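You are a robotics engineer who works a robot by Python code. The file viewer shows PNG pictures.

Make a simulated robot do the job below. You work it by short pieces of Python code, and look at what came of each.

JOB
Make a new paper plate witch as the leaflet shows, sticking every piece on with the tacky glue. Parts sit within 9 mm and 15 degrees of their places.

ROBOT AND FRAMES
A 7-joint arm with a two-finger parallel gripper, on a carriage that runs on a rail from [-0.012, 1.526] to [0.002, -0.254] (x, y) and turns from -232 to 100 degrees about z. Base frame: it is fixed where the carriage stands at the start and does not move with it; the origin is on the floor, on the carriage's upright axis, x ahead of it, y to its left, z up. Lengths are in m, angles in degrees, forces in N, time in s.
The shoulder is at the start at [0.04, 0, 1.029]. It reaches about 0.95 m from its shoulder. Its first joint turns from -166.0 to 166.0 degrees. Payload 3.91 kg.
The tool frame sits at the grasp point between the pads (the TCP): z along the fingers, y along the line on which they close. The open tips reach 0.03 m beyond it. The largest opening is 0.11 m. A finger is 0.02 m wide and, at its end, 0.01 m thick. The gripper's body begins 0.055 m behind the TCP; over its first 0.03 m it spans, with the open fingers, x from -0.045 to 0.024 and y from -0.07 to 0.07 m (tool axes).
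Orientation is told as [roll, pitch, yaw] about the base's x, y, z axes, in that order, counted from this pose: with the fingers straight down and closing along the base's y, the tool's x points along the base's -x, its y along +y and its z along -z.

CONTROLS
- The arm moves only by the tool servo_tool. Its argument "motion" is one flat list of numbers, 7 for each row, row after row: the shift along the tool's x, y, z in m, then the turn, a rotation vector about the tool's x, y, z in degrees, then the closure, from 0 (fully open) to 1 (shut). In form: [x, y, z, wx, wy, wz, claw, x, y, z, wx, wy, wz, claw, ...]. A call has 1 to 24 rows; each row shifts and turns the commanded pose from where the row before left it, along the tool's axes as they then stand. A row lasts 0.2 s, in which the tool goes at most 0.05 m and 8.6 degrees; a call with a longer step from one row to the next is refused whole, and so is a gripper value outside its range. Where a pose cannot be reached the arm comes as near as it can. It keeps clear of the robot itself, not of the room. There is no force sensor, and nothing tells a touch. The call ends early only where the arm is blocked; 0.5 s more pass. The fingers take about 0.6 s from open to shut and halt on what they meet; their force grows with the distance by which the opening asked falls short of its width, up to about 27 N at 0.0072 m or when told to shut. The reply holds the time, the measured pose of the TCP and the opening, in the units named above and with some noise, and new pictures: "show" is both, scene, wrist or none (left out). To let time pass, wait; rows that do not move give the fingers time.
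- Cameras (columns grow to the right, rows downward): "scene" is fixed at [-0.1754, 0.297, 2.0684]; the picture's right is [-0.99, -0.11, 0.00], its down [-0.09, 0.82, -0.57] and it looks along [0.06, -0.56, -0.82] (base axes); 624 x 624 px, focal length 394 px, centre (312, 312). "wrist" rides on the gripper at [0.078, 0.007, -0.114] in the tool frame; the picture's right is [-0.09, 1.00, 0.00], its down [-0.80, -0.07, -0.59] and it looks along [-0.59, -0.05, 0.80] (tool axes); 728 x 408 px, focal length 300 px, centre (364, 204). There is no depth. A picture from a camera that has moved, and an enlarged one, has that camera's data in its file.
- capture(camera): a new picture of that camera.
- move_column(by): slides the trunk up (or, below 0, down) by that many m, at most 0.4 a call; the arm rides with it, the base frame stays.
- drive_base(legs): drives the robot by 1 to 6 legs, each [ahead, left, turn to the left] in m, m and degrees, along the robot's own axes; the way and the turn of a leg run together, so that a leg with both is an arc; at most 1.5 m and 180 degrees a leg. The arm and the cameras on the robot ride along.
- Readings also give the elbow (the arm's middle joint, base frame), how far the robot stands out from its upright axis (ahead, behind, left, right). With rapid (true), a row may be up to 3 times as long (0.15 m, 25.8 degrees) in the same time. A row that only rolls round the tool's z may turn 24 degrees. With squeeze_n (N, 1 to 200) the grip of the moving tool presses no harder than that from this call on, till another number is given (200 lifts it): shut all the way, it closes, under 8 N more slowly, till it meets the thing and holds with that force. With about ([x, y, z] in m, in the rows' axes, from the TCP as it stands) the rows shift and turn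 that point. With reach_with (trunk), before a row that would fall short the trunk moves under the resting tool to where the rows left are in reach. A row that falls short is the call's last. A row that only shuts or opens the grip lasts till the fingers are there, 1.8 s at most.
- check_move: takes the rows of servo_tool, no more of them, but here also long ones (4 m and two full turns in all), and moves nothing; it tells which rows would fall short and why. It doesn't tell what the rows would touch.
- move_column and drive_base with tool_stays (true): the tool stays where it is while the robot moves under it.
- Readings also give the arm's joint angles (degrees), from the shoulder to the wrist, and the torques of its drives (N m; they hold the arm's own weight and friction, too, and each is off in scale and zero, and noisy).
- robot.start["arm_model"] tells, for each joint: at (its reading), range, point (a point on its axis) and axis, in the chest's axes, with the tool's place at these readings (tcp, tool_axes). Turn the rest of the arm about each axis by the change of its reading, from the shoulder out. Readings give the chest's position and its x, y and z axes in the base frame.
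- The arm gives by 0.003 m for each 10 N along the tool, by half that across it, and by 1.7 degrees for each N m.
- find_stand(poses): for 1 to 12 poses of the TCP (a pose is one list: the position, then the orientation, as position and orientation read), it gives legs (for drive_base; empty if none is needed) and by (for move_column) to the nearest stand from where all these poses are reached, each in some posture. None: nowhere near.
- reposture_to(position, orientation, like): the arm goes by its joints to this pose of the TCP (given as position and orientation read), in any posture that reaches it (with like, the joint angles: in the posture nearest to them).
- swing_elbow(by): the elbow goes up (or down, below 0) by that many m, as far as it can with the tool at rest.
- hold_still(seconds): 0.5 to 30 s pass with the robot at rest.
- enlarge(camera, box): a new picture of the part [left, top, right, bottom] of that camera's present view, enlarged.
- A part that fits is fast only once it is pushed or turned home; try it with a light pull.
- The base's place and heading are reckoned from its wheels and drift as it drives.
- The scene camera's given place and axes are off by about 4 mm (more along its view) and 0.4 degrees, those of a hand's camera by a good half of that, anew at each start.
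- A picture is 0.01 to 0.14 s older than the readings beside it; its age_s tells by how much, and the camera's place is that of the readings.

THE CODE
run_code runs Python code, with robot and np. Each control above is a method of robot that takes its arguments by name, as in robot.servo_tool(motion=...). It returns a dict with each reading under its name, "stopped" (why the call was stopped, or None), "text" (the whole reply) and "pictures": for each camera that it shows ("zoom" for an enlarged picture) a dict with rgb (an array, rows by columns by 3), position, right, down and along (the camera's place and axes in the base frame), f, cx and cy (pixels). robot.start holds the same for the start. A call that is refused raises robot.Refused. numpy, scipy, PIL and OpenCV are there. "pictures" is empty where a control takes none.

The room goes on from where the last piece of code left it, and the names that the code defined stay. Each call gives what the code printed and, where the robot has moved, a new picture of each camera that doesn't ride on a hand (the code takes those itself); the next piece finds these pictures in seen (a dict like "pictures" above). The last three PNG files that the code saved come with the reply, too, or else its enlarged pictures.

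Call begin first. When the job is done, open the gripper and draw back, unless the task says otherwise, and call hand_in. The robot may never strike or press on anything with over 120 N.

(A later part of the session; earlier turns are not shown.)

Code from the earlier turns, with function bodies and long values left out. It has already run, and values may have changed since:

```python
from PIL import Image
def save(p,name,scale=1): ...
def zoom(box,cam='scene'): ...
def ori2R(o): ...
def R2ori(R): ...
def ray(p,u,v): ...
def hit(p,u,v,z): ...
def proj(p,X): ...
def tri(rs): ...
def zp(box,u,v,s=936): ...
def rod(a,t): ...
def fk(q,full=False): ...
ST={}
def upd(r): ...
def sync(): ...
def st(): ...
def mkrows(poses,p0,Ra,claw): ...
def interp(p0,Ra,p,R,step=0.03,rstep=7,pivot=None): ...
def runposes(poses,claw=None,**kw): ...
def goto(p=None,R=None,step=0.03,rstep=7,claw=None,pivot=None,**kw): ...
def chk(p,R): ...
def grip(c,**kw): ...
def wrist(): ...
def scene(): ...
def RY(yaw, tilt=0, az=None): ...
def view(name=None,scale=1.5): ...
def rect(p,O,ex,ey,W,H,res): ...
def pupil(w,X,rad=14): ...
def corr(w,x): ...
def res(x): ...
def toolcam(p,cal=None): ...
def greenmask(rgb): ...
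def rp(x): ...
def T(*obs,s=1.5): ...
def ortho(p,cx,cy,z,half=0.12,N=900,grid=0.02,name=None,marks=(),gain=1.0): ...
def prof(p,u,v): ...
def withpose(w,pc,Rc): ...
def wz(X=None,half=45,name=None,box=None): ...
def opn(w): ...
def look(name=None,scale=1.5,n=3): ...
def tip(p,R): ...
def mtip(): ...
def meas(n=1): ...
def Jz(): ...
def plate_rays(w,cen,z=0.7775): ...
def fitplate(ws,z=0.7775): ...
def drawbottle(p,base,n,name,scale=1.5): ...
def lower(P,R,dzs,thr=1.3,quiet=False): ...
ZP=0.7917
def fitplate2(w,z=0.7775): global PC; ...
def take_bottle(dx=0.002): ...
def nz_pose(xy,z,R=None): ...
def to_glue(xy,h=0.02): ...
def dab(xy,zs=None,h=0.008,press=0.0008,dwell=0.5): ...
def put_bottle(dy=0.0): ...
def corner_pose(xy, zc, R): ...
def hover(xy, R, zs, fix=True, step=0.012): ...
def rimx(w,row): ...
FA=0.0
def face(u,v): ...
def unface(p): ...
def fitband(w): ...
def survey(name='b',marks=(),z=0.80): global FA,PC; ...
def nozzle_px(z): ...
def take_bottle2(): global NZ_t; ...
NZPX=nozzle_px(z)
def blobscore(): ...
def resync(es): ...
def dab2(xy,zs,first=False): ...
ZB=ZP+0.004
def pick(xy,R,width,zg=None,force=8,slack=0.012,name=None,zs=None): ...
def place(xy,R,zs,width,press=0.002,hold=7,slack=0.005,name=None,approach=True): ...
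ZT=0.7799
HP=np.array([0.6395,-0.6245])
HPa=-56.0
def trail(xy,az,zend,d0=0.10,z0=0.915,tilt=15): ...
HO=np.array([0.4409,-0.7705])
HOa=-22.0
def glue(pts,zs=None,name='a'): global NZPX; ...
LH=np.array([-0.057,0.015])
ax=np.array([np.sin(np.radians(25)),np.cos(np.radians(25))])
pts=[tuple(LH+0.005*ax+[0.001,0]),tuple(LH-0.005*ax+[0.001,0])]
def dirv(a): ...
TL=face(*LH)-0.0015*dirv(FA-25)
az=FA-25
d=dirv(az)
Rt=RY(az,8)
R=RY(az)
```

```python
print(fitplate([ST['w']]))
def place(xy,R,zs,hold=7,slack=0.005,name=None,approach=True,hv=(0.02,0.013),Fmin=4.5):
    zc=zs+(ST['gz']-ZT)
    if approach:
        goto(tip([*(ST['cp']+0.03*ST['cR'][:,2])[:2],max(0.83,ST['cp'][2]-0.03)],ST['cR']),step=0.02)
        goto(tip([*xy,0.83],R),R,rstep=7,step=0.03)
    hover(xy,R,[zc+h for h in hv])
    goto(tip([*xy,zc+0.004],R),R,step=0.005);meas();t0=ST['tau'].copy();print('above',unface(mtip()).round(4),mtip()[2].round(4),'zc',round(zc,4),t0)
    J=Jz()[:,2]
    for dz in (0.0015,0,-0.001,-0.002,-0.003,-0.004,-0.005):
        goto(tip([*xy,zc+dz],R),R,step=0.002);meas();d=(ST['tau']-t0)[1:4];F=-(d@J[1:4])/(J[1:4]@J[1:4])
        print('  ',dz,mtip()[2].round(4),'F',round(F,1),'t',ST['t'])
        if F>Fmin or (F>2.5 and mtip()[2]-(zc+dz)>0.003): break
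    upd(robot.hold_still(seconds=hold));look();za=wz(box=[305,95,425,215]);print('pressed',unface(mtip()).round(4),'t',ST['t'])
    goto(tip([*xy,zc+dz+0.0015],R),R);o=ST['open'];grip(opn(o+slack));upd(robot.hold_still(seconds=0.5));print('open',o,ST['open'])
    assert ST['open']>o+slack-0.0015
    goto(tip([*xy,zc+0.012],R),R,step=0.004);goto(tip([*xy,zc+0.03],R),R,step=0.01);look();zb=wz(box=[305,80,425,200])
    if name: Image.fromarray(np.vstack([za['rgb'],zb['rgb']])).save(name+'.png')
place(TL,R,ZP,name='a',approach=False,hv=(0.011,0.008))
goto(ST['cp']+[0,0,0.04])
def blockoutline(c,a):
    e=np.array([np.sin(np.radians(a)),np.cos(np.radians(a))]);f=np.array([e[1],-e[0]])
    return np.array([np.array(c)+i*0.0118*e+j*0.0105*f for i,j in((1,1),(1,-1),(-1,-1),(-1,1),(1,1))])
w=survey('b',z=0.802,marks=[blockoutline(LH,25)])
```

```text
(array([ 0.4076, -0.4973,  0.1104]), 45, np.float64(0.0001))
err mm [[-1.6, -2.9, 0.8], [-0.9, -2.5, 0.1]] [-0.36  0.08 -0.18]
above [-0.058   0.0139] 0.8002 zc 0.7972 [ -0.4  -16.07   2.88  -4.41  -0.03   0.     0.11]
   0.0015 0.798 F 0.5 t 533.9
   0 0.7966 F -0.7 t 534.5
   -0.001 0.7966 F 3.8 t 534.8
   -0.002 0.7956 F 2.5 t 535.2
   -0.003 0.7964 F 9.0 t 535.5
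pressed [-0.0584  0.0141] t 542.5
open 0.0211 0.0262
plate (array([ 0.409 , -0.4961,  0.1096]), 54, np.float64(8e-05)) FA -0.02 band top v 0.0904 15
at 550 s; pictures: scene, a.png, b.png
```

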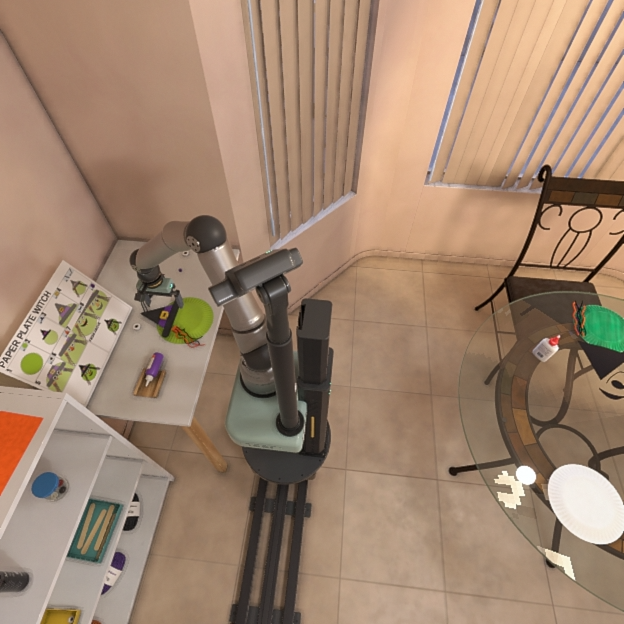

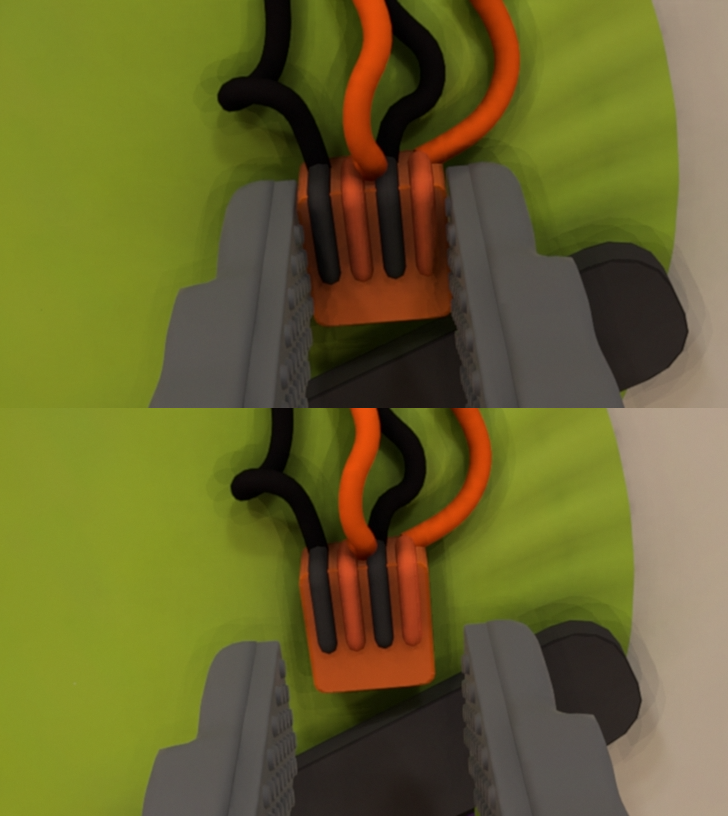

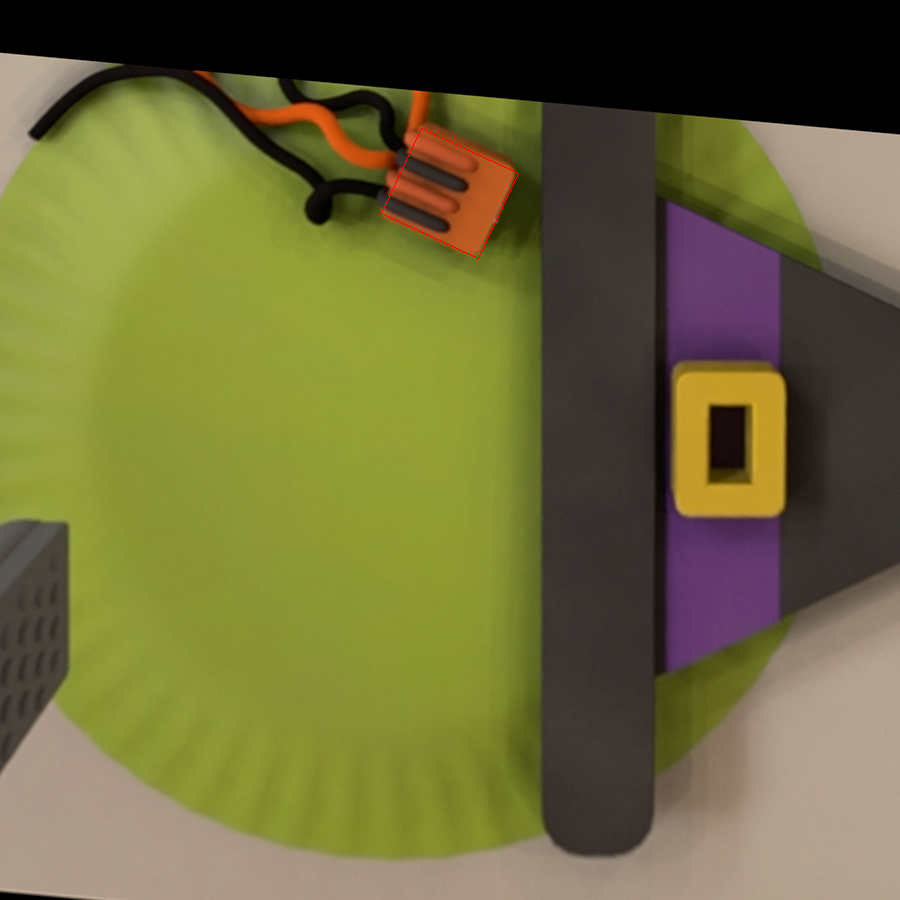

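```python
T_HO=534
goto([0.58,-0.60,0.90],RY(-60))
zb=pick(HP-0.0015*dirv(HPa),RY(HPa),0.021,zg=ZT+0.005,force=12,slack=0.01,name='a')
goto(tip([0.632,-0.65,0.85],RY(HPa)),RY(HPa),step=0.01);goto(tip([0.60,-0.66,0.93],RY(-45,10)),RY(-45,10),step=0.015)
Rt=RY(-35,45);goto(tip([0.55,-0.68,0.96],Rt),Rt);look('b');wz(box=[310,70,420,180],name='c');st()
```

```text
err mm [[0.9, 0.2, -2.1], [1.6, 0.9, -1.0]] [ 0.15  0.26 -0.  ]
grasp [ 0.6394 -0.6242  0.7854] open 0.0214 t 556.6
open 0.0214
t 562.6 p [ 0.5319 -0.6678  0.984 ] ori [  0.2 -45.6 -35. ] open 0.0214 q [ 52.4  27.9  13.9 106.7 -46.6   1.2  38.4] err [-0.7  0.   2.8] 0.63
at 563 s; pictures: scene, a.png, b.png, c.png
```

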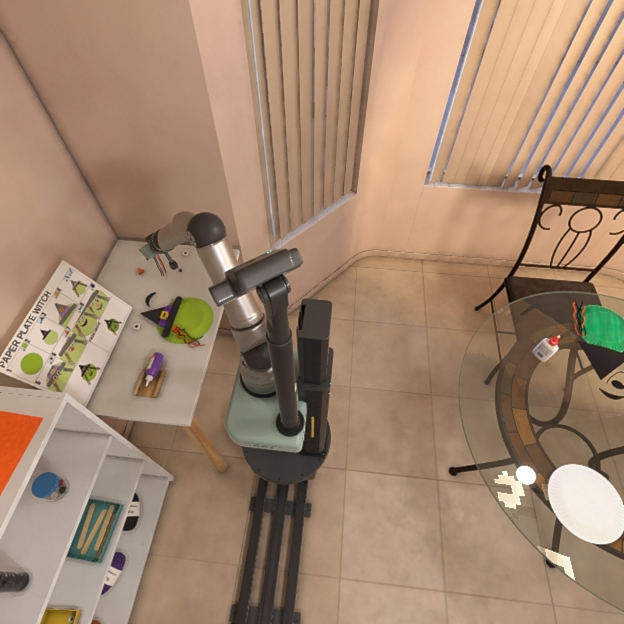

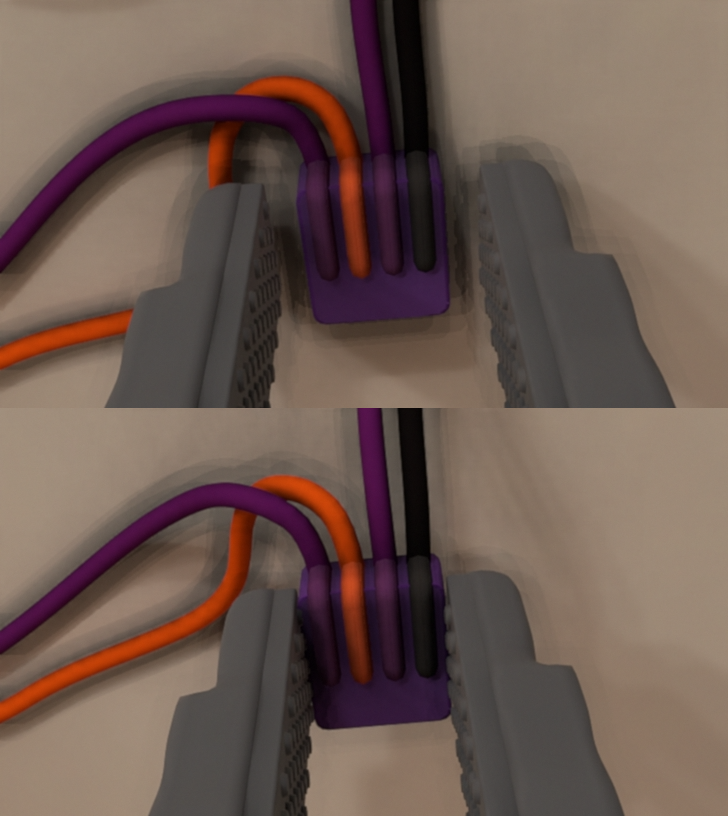

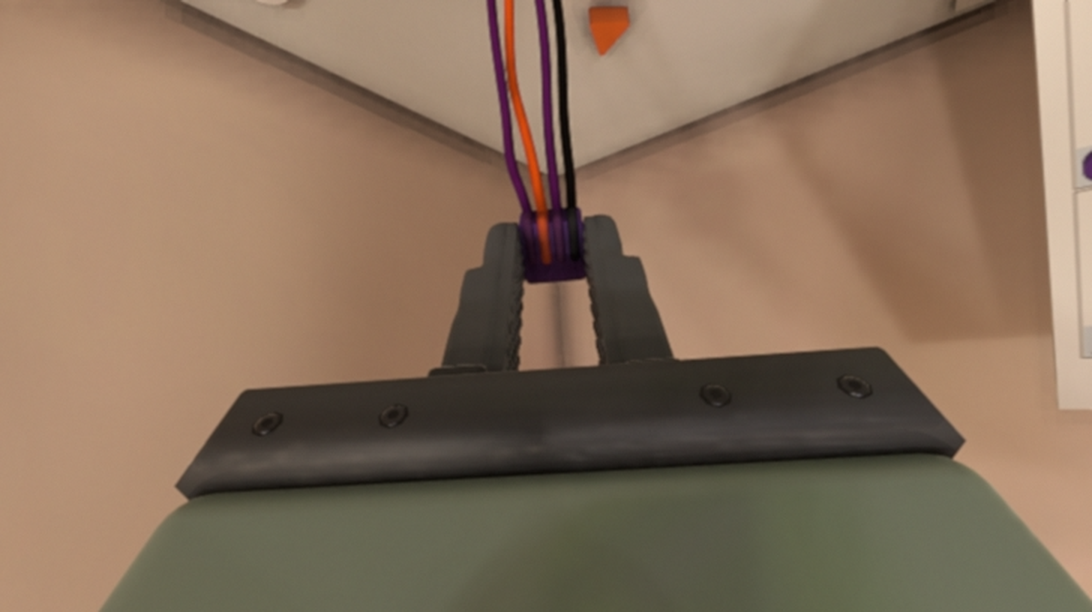

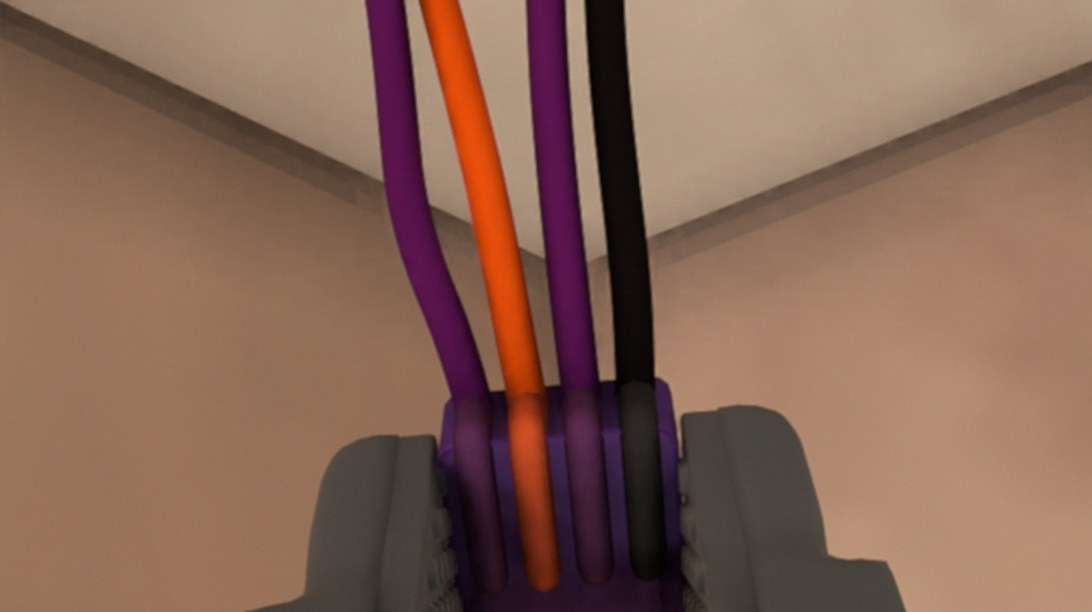

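```python
SP=np.array([0.455,-0.675]);az=15;R=RY(az)
trail(SP,az,0.80,d0=0.11,z0=0.92,tilt=8)
hover(SP,R,(0.798,0.792))
dz=lower(tip([*SP,0.7854],R),R,(0.004,0.002,0.0005,-0.001,-0.002,-0.003),thr=1.3)
goto(ST['cp']+[0,0,0.001]);grip(opn(0.032));goto(tip([*SP,0.82],R),R,step=0.008,claw=opn(0.06));w=look('a');z=wz(np.r_[SP,0.785],45)
ortho(z,*SP,0.7895,0.035,grid=0.005,name='c',gain=1.5)
```

```text
err mm [[-1.0, -0.2, 0.5], [-0.5, -1.4, -0.4]] [-0.4  -0.18  0.12]
0.004 [ 0.4553 -0.6737  0.7904] [0.2 1.2 1. ] [ -0.13 -22.48   6.57  -4.76  -0.05  -0.05   0.11]
0.002 [ 0.456  -0.6745  0.7881] [0.9 0.4 0.7] [ -0.49 -22.01   6.67  -5.08  -0.05   0.     0.12]
0.0005 [ 0.4557 -0.6745  0.7862] [0.7 0.4 0.3] [ -0.38 -21.91   6.58  -5.02  -0.04  -0.01   0.09]
-0.001 [ 0.4558 -0.6744  0.7858] [0.8 0.6 1.4] [ -0.74 -20.77   5.54  -4.31  -0.08  -0.19   0.14]
at 578 s; pictures: scene, a.png, c.png
```

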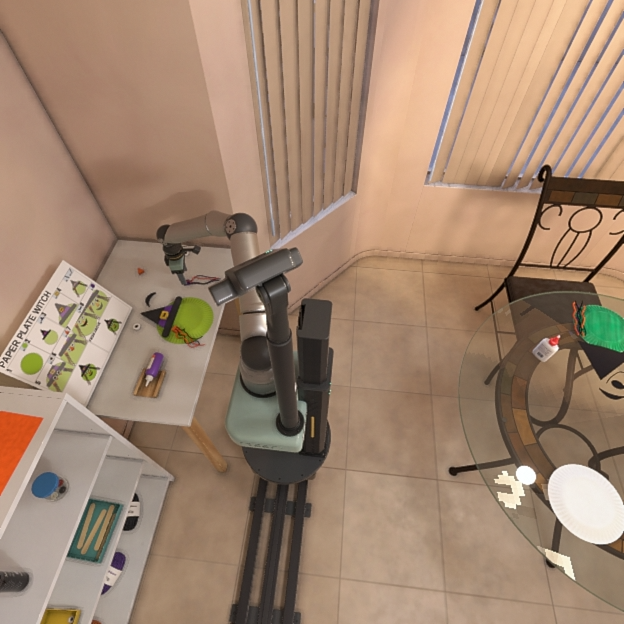

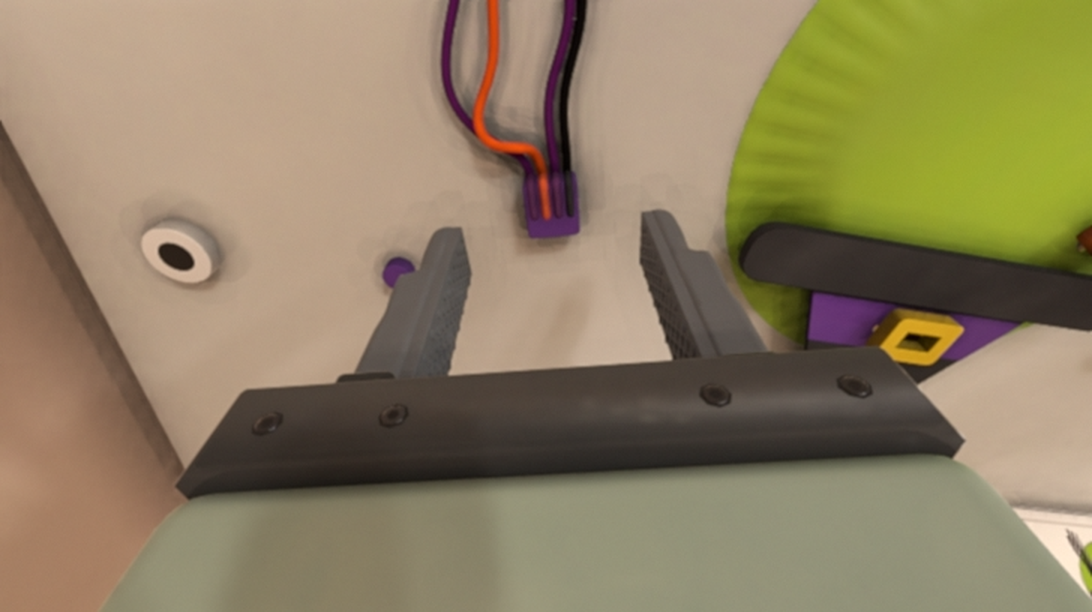

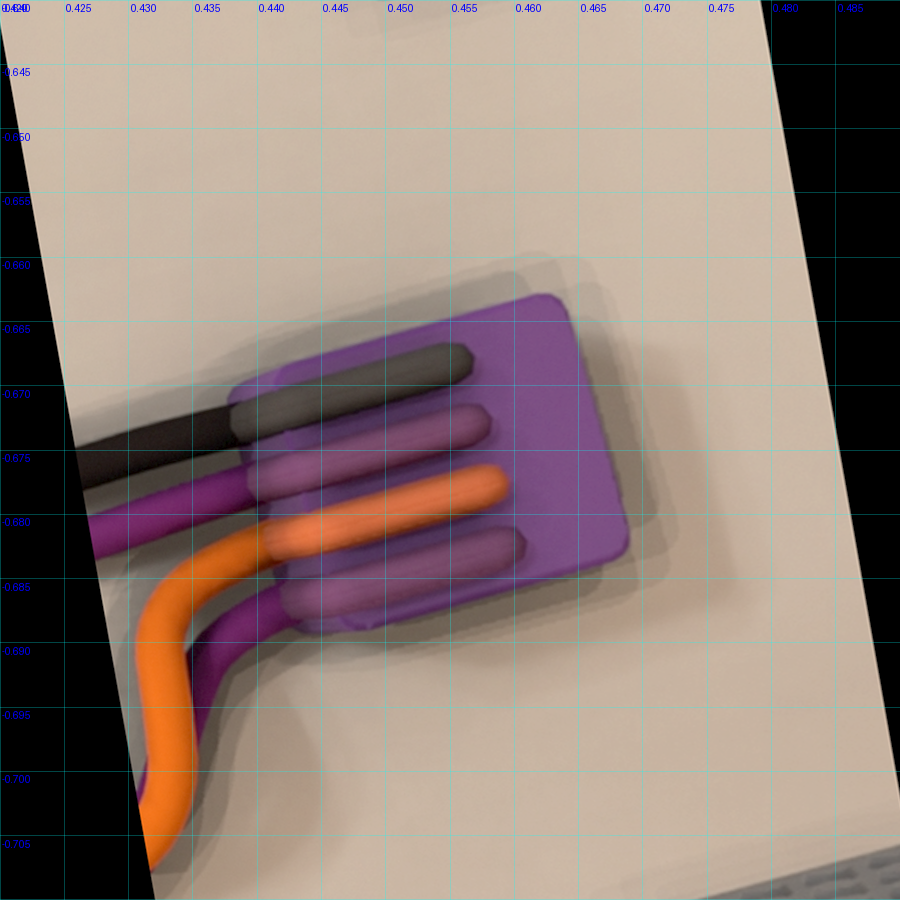

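```python
HP=np.array([0.4552,-0.6758]);HPa=15.5
goto(ST['cp']+[0,0,0.04]);upd(robot.swing_elbow(by=0.15));st()
def tug(uv,yaw,width,ztip,dvec,name=None,slack=0.006):
    R=RY(FA+yaw);xy=face(*uv)
    goto(tip([*xy,0.84],R),R,claw=opn(width+slack),squeeze_n=200,rstep=8)
    hover(xy,R,(0.822,0.813));goto(tip([*xy,ztip],R),R,step=0.005)
    grip(1.0,squeeze_n=4);upd(robot.hold_still(seconds=0.8));wa=look();fa=fitplate([wa]);pa=mtip();o=ST['open'];b=ST['cp'].copy()
    goto(b+[*dvec,0.0008],step=0.0015);wb=look();fb=fitplate([wb]);pb=mtip()
    ia=np.linalg.inv(wa['tR'])@(np.r_[fa[0][:2],0]-wa['tp']);ib=np.linalg.inv(wb['tR'])@(np.r_[fb[0][:2],0]-wb['tp'])
    print('open',o,ST['open'],'hand moved',((pb-pa)*1000).round(1),'plate moved',((fb[0]-fa[0])[:2]*1000).round(1),'slip',((ib-ia)[:2]*1000).round(1),'t',ST['t'])
    goto(b,step=0.0015);grip(opn(o+0.005));upd(robot.hold_still(seconds=0.5));assert ST['open']>o+0.0035
    goto(b+[0,0,0.012],step=0.004);goto(b+[0,0,0.04],step=0.015)
    if name: Image.fromarray(np.vstack([wa['rgb'],wb['rgb']])).save(name+'.png')
PC=np.array([0.4087,-0.4959])
tug((-0.001,0.0772),0,0.032,ZB+0.004,(0.004,0),'a')
tug(tuple(LH-0.0015*ax),-25,0.021,ZP+0.008,(0.004,0),'b')
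```

```text
t 580.2 p [ 0.455  -0.6766  0.8906] ori [ 0.  -0.2 15.2] open 0.0602 q [ 58.1  43.2  19.2  86.4 -16.1  53.1 -49.2] err [ 0.  -1.6  0.6] 0.28
err mm [[3.0, -0.4, 0.2], [1.7, -0.8, 1.0]] [ 0.45 -0.08 -0.04]
open 0.0316 0.0316 hand moved [ 3.6 -0.7  0.1] plate moved [ 4.2 -0.7] slip [-0.  -0.3] t 587.0
err mm [[-1.7, 1.3, 0.4], [-2.5, 1.7, 1.3]] [-0.23 -0.06 -0.  ]
open 0.0216 0.0216 hand moved [ 4.4 -0.4  1.1] plate moved [ 4.7 -1. ] slip [-1.1 -0.5] t 596.8
at 601 s; pictures: scene, a.png, b.png
```

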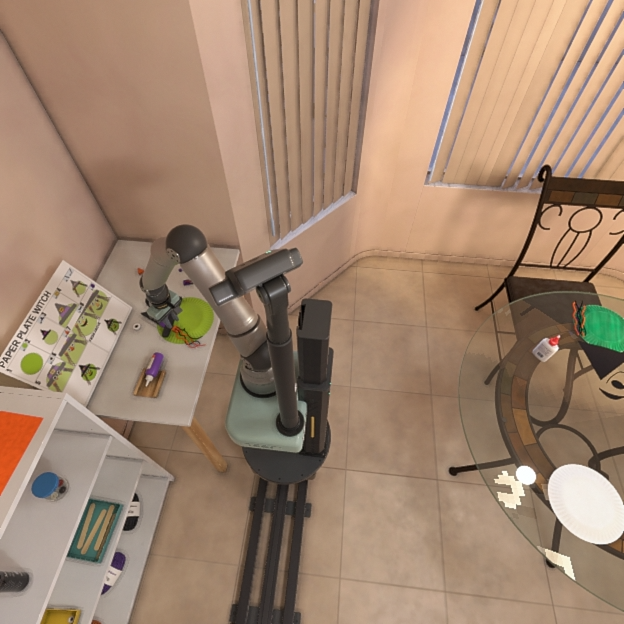

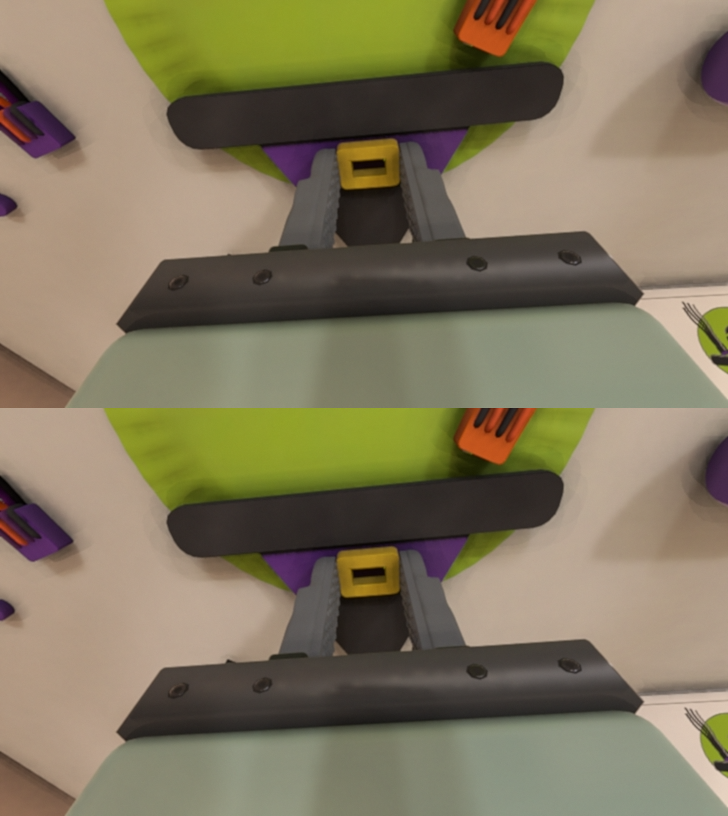

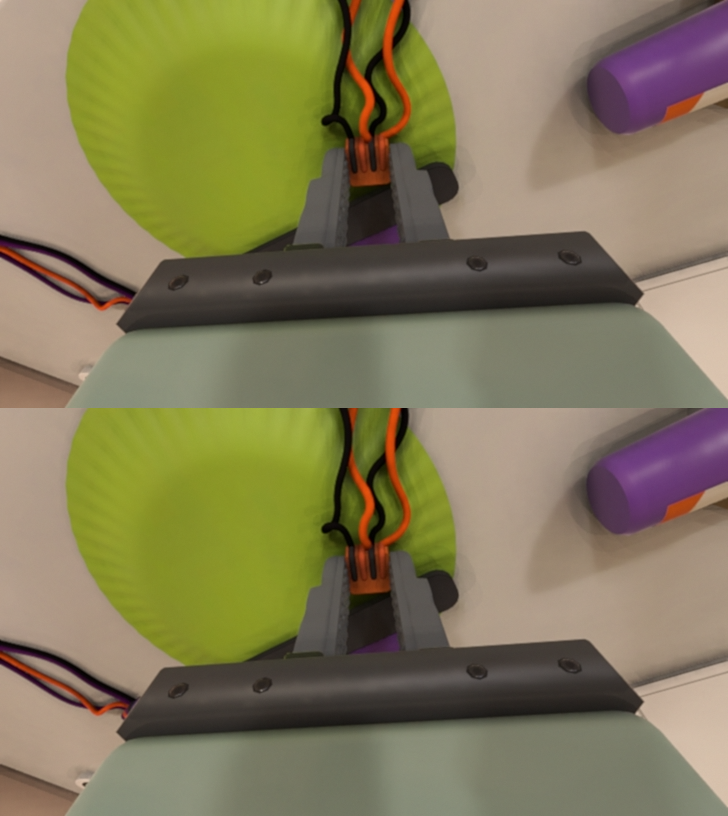

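```python
w=survey(None)
RH=np.array([0.057,0.015]);axr=np.array([-np.sin(np.radians(25)),np.cos(np.radians(25))])
pts=[tuple(RH+0.005*axr-[0.001,0]),tuple(RH-0.005*axr-[0.001,0])]
glue(pts);w=survey('b',z=0.7915,marks=pts)
goto([0.45,-0.62,0.90],RY(-30),rstep=8)
zb=pick(HP-0.0015*dirv(HPa),RY(HPa),0.021,zg=ZT+0.005,force=12)
az=FA+25;TR=face(*RH)-0.0015*dirv(az);R=RY(az)
goto(tip([0.41,-0.685,0.92],RY(20,8)),RY(20,8),step=0.025)
trail(TR,az,0.809,d0=0.105,z0=0.915,tilt=8);look('c');st()
```

```text
plate (array([ 0.4074, -0.4955,  0.11  ]), 54, np.float64(8e-05)) FA 0.04 band top v 0.0908 15
nozzle px 354.8 86.0 [ 0.0622 -0.0003  0.0855] [ 0.453  -0.1987  0.8064] open 0.0372
dab [0.0539 0.0195] t 617.3 [ 0.5 -0.4 -0.9] [(0.003, 1184, np.float64(0.0), np.float64(-0.1))]
dab [0.0581 0.0105] t 619.9 [-0.5  0.3  0.1] [(0.003, 1299, np.float64(0.3), np.float64(0.0))]
plate (array([ 0.408 , -0.4958,  0.11  ]), 54, np.float64(9e-05)) FA 0.03 band top v 0.0909 15
err mm [[-0.4, 0.0, -0.2], [0.2, -0.7, 0.8]] [ 0.14  0.32 -0.2 ]
grasp [ 0.4538 -0.6762  0.7853] open 0.0213 t 638.3
open 0.0213
t 648.7 p [ 0.4217 -0.5557  0.8394] ori [-0.1 -0.3 25.2] open 0.0213 q [ 49.8  35.4  14.5 111.  -14.4  35.2 -51.1] err [ 0.  -2.3  0.4] 0.36
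at 649 s; pictures: scene, a.png, b.png, c.png
```

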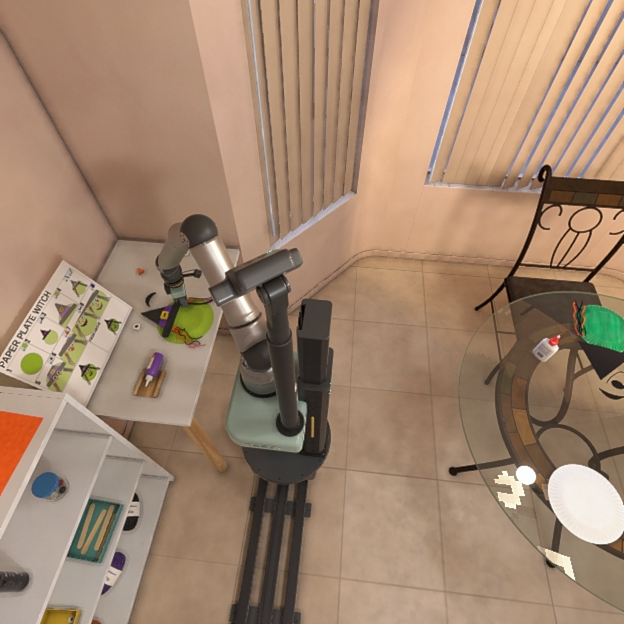

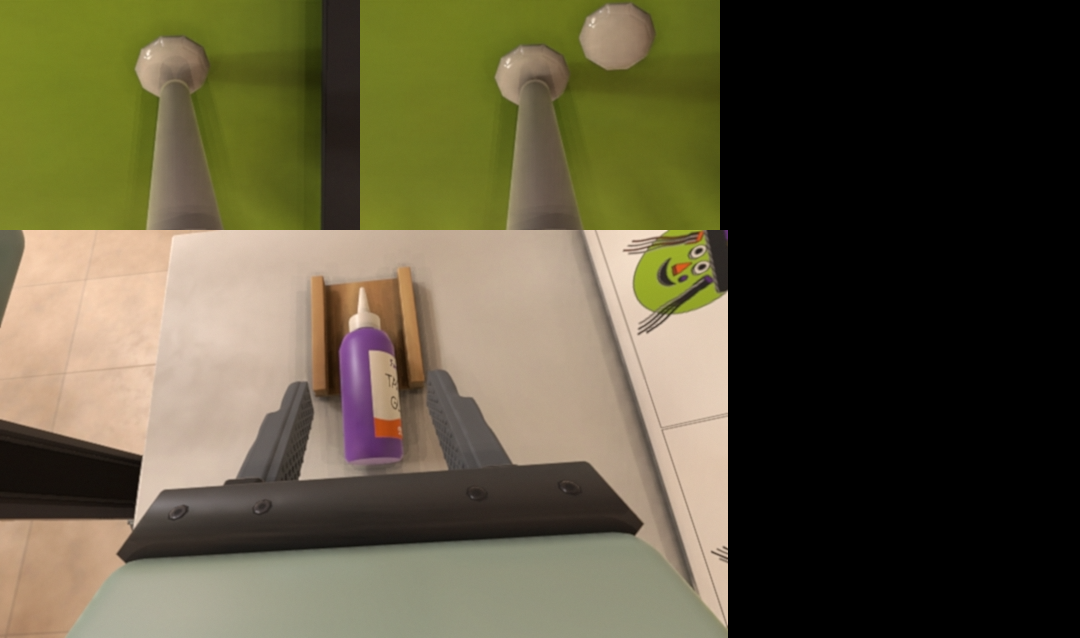

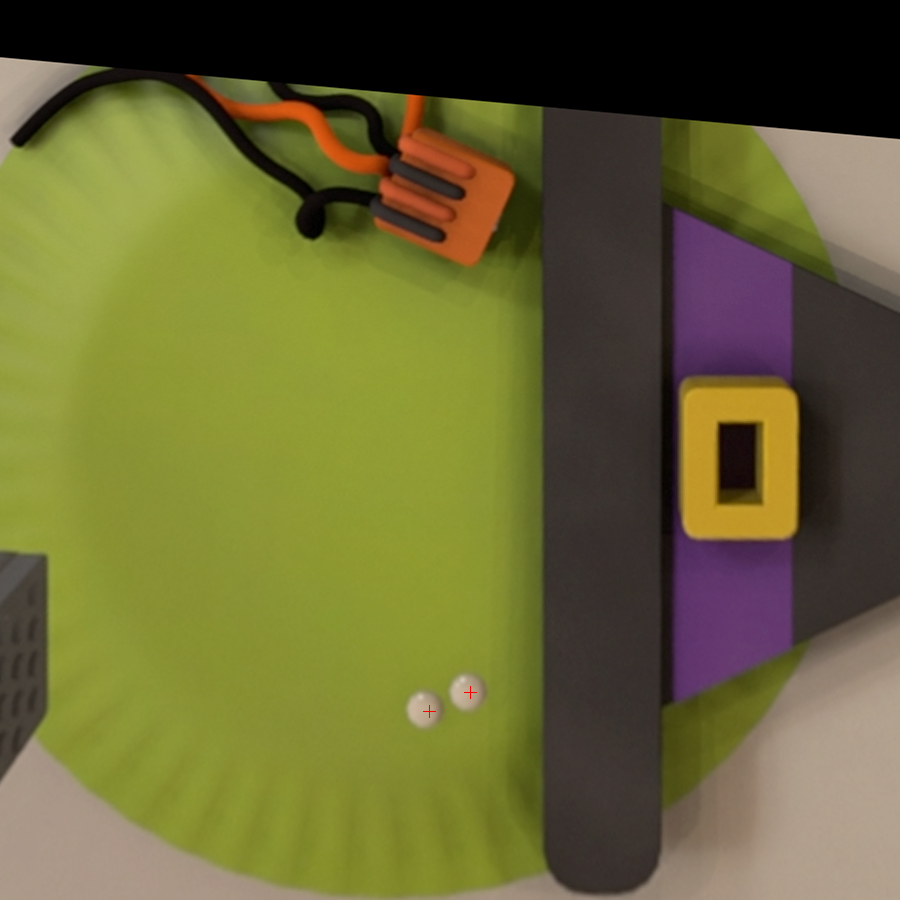

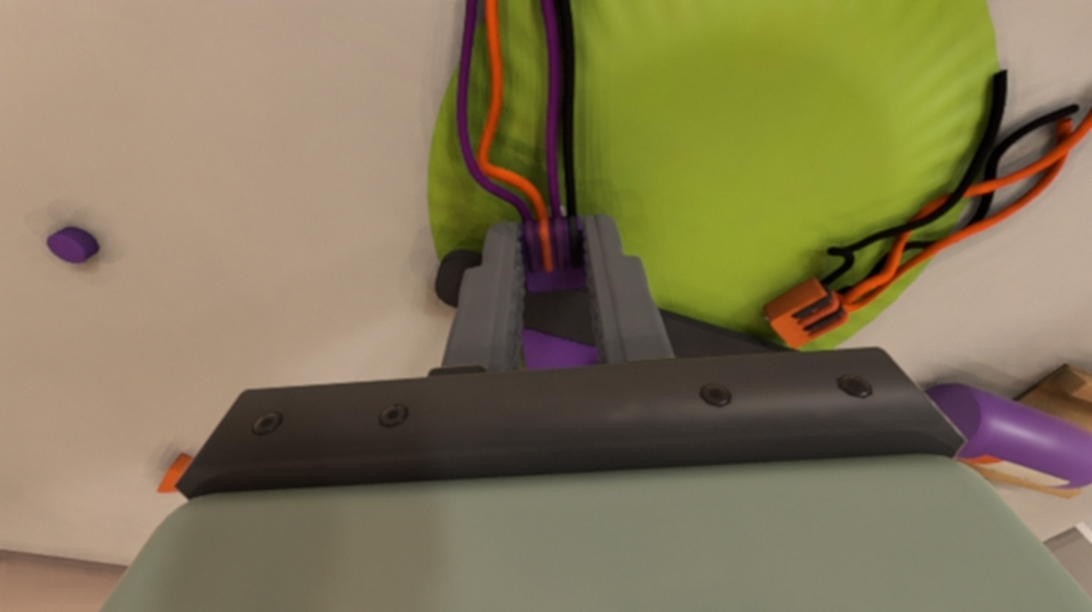

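```python
w=ST['w'];print(fitplate([w]))
for v in (284.5,290.5):
    o,d=ray(toolcam(w),555/1.5,v/1.5);print((o+d*(0.0245-o[2])/d[2]).round(4))
TR=face(*RH)-0.0035*dirv(az)
place(TR,R,ZP,name='a',approach=False,hv=(0.011,0.008))
goto(ST['cp']+[0,0,0.04])
w=survey('b',z=0.802,marks=[blockoutline(LH,25),blockoutline(RH,-25)])
```

```text
(array([ 0.4087, -0.4965,  0.1102]), 18, np.float64(8e-05))
[-0.0123 -0.0006  0.0245]
[-0.0149 -0.0008  0.0245]
err mm [[-0.5, -0.8, 1.5], [-0.9, -0.6, 0.8]] [ 0.05 -0.24  0.05]
above [0.0588 0.0127] 0.8013 zc 0.7971 [ -0.46 -18.72   1.13  -5.63  -0.08   0.05   0.12]
   0.0015 0.7976 F 0.6 t 651.1
   0 0.7961 F 1.6 t 651.8
   -0.001 0.7961 F 3.4 t 652.0
   -0.002 0.796 F 5.9 t 652.3
pressed [0.0594 0.0127] t 659.3
open 0.0213 0.0261
plate (array([ 0.4083, -0.4965,  0.1101]), 39, np.float64(7e-05)) FA 0.14 band top v 0.0909 15
at 667 s; pictures: scene, a.png, b.png
```

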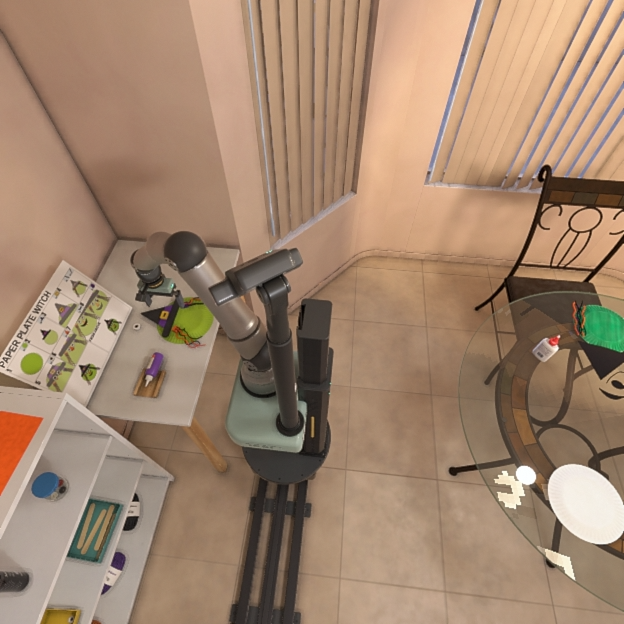

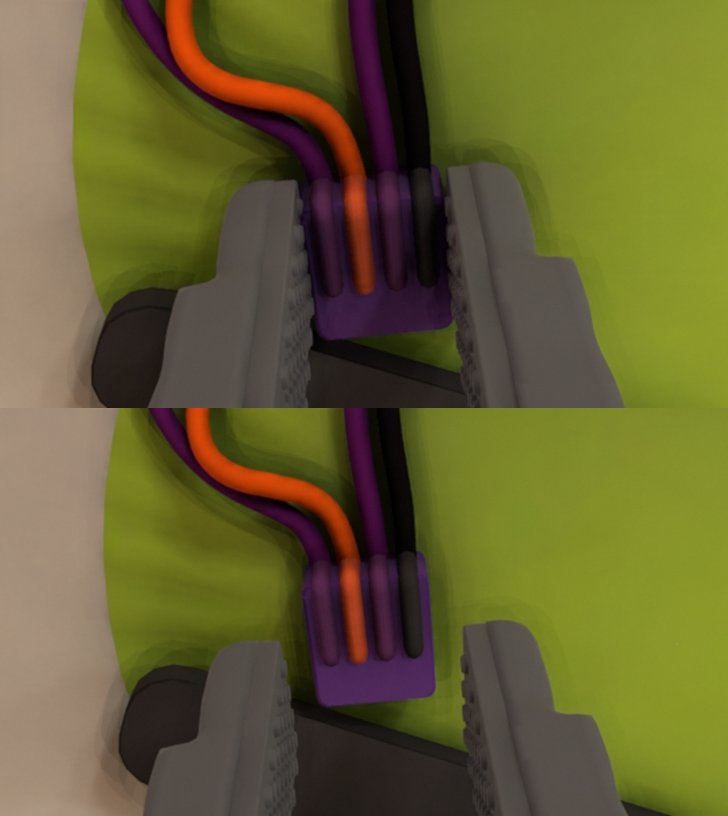

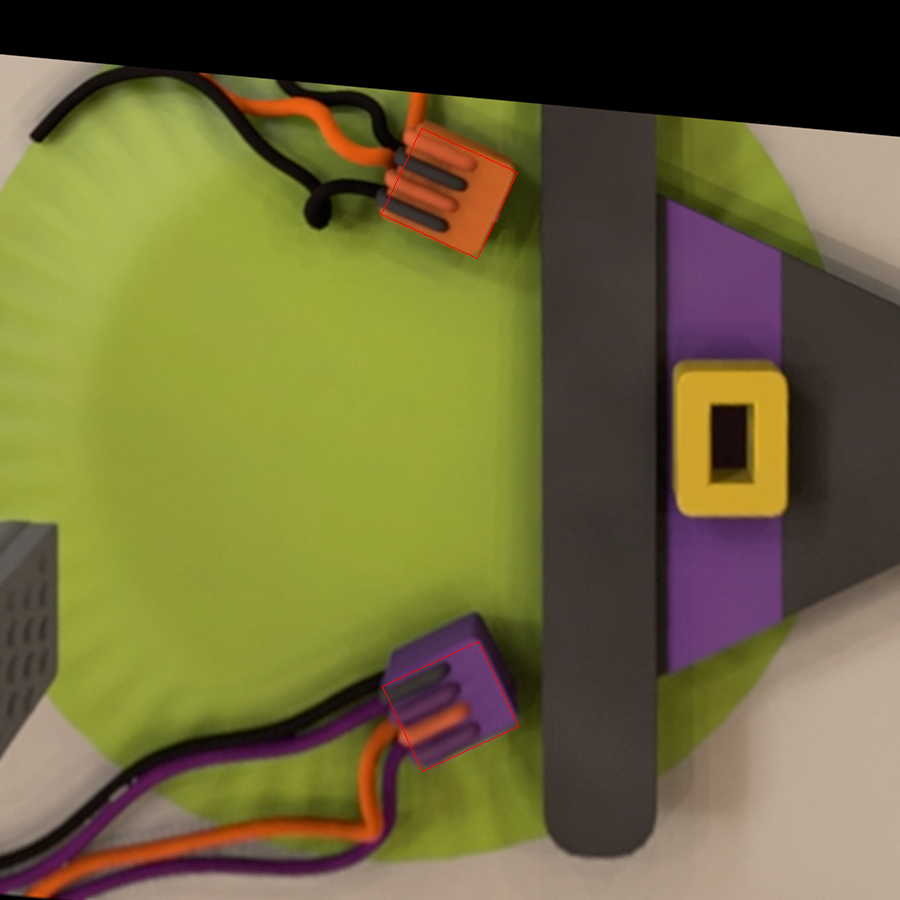

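```python
T_HP=652
E1=np.array([0.5078,-0.8345]);Re=RY(-90,18,-75)
Pe=corner_pose(E1,ZT+0.002,RY(-90,18));Re=RY(-90,18);print(chk(Pe,Re))
goto([0.49,-0.72,0.90],RY(-90,10),claw=opn(0.045));goto(Pe+[0,0.008,0.035],Re,step=0.02);st();w=look();z=wz(np.r_[E1,0.785],40);ortho(z,*E1,0.7858,0.03,grid=0.005,name='a');ZE1=z
Rn=RY(-37,22);NS=np.array([0.666,-0.712])
goto([0.55,-0.75,0.89],RY(-60,20));goto(tip([*(NS-0.008*dirv(-37)),0.822],Rn),Rn);st();w=look();z=wz(np.r_[NS,0.785],40,'b');ortho(z,*NS,0.789,0.035,grid=0.005,name='c');ZN=z
```

```text
every row is in reach
t 670.9 p [ 0.5061 -0.8273  0.8484] ori [ -0.  -17.9 -90. ] open 0.0455 q [ 40.8  62.  -14.4  56.8   0.6  49.   43.5] err [-1.7 -0.6 -0.1] 0.1
t 673.6 p [ 0.6508 -0.7028  0.8493] ori [ -0.3 -22.1 -37.1] open 0.0455 q [37.7 59.6  3.7 60.9 -6.  37.5  4.6] err [ 0.2 -2.4 -0.5] 0.36
at 674 s; pictures: scene, a.png, b.png, c.png
```

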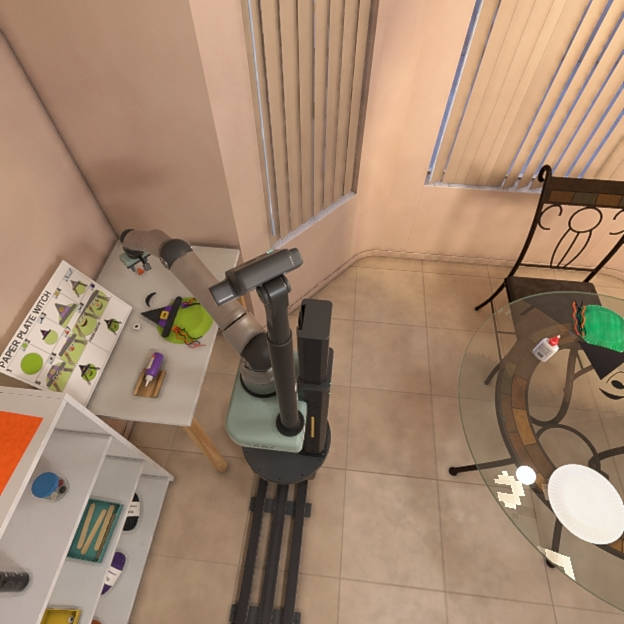

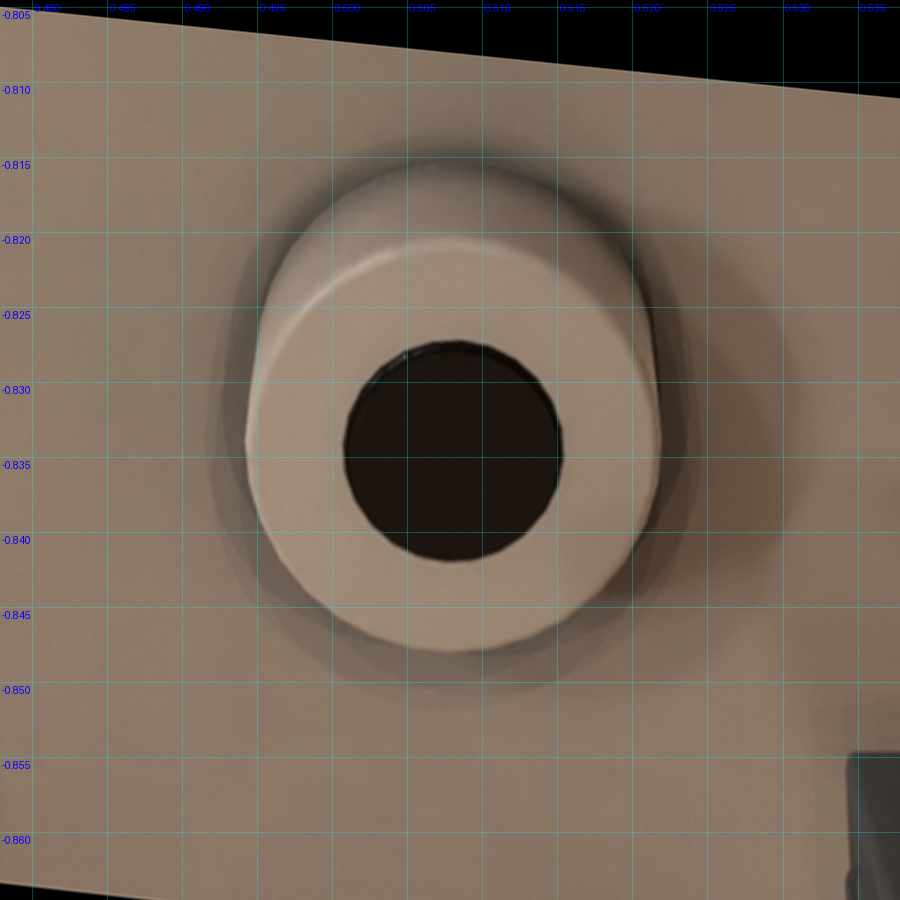

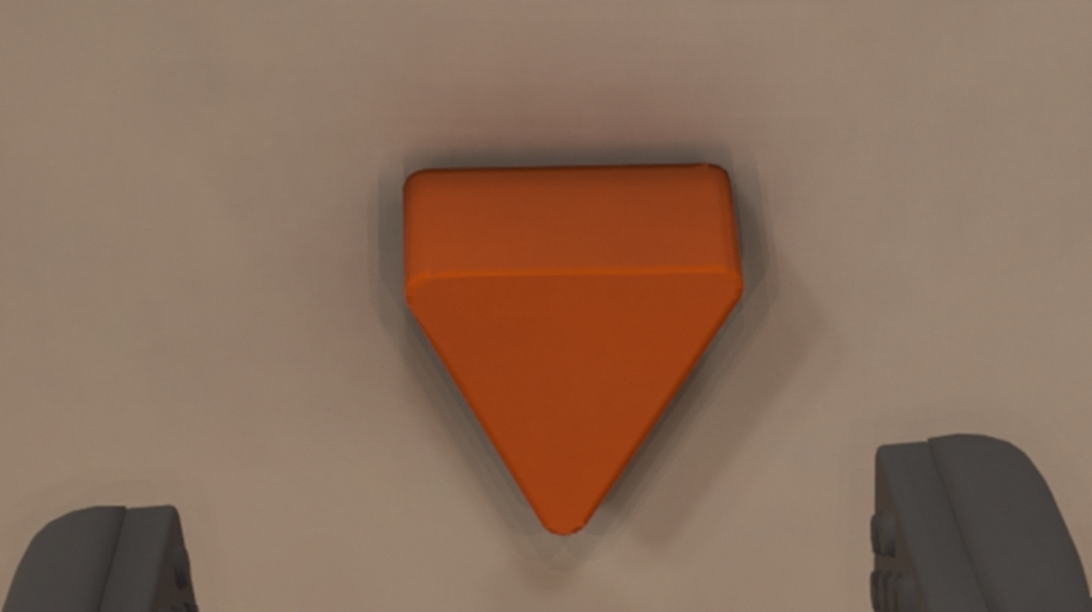

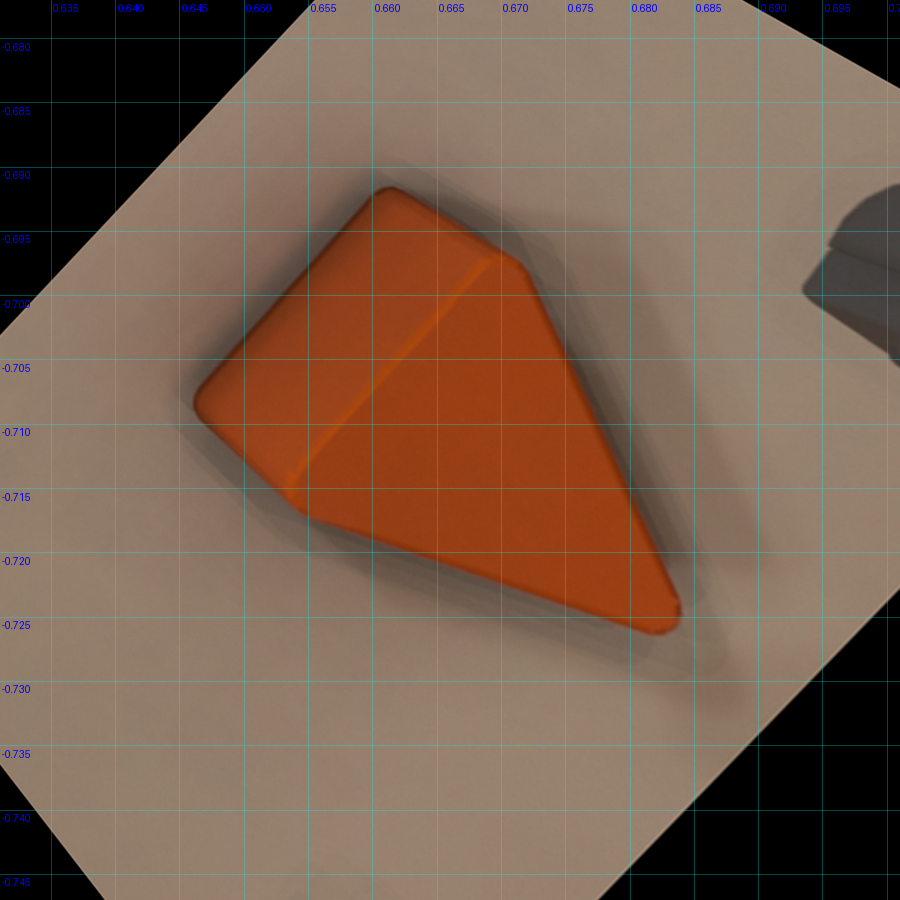

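```python
E1=np.array([0.5081,-0.8342]);NSG=np.array([0.6664,-0.708])
goto([0.55,-0.76,0.88],RY(-65,20));goto(tip([*E1,0.815],Re),Re,claw=opn(0.04));hover(E1,Re,(0.806,0.798))
goto(tip([*E1,ZT+0.0047],Re),Re,step=0.005);grip(1.0,squeeze_n=8);upd(robot.hold_still(seconds=0.5));look();za=wz(box=[305,95,425,215]);gz=mtip()[2];print(ST['open'],mtip())
goto(ST['cp']+[0,0.005,0.03],step=0.01);assert 0.026<ST['open']<0.03
SE=np.array([0.44,-0.69])
goto(tip([*SE,0.82],Re),Re);hover(SE,Re,(0.80,0.793))
dz=lower(tip([*SE,gz],Re),Re,(0.004,0.002,0.0005,-0.001,-0.002),thr=1.3);goto(ST['cp']+[0,0,0.001]);grip(opn(0.04));goto(ST['cp']+[0,0,0.03],step=0.008)
R=RY(-90);goto(tip([*SE,0.82],R),R,claw=opn(0.05));w=look();z=wz(np.r_[SE,0.785],40);ortho(z,*SE,0.7858,0.03,grid=0.005,name='a',N=600)
WT=np.array([0.503,-0.737]);R=RY(-50);goto(tip([*WT,0.82],R),R);w=look();z=wz(np.r_[WT,0.785],36);ortho(z,*WT,0.7858,0.02,grid=0.005,name='b',N=600,gain=1.4);ZW=z
MO=np.array([0.578,-0.572]);R=RY(-100);goto(tip([0.55,-0.65,0.84],RY(-75)),RY(-75));goto(tip([*MO,0.83],R),R,claw=opn(0.07));w=look();z=wz(np.r_[MO,0.785],70);ortho(z,*MO,0.7858,0.05,grid=0.005,name='c',gain=1.5);ZM=z;st()
```

```text
err mm [[1.9, -0.7, 1.2], [1.5, -0.2, 1.1]] [-0.31 -0.07  0.01]
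0.0268 [ 0.5079 -0.8352  0.7833]
err mm [[-2.1, 0.6, -1.0], [-1.8, -1.2, -1.4]] [ 0.26 -0.02  0.01]
0.004 [ 0.4419 -0.6904  0.7885] [ 1.8 -0.6  1.3] [ -0.57 -20.95  -2.5   -6.2   -0.08  -0.09   0.14]
0.002 [ 0.4415 -0.6909  0.7862] [ 1.4 -1.   1. ] [ -0.01 -21.16  -2.31  -6.11  -0.1   -0.23   0.12]
0.0005 [ 0.4417 -0.6901  0.7837] [ 1.7 -0.2 -0. ] [ -0.1  -21.13  -2.3   -6.22  -0.08  -0.26   0.12]
-0.001 [ 0.4415 -0.6891  0.7832] [1.4 0.8 0.9] [  0.32 -19.67  -1.98  -5.83  -0.03  -0.2    0.04]
-0.002 [ 0.4415 -0.6891  0.7831] [1.4 0.8 1.9] [ -0.78 -18.51  -2.01  -4.73   0.03  -0.16   0.13]
t 695.1 p [ 0.5792 -0.5705  0.8584] ori [  -0.1    0.1 -100.2] open 0.0698 q [25.4 49.3 -7.9 77.9  7.5 53.4 65.1] err [ 1.2  1.5 -1.6] 0.24
at 695 s; pictures: scene, a.png, b.png, c.png
```

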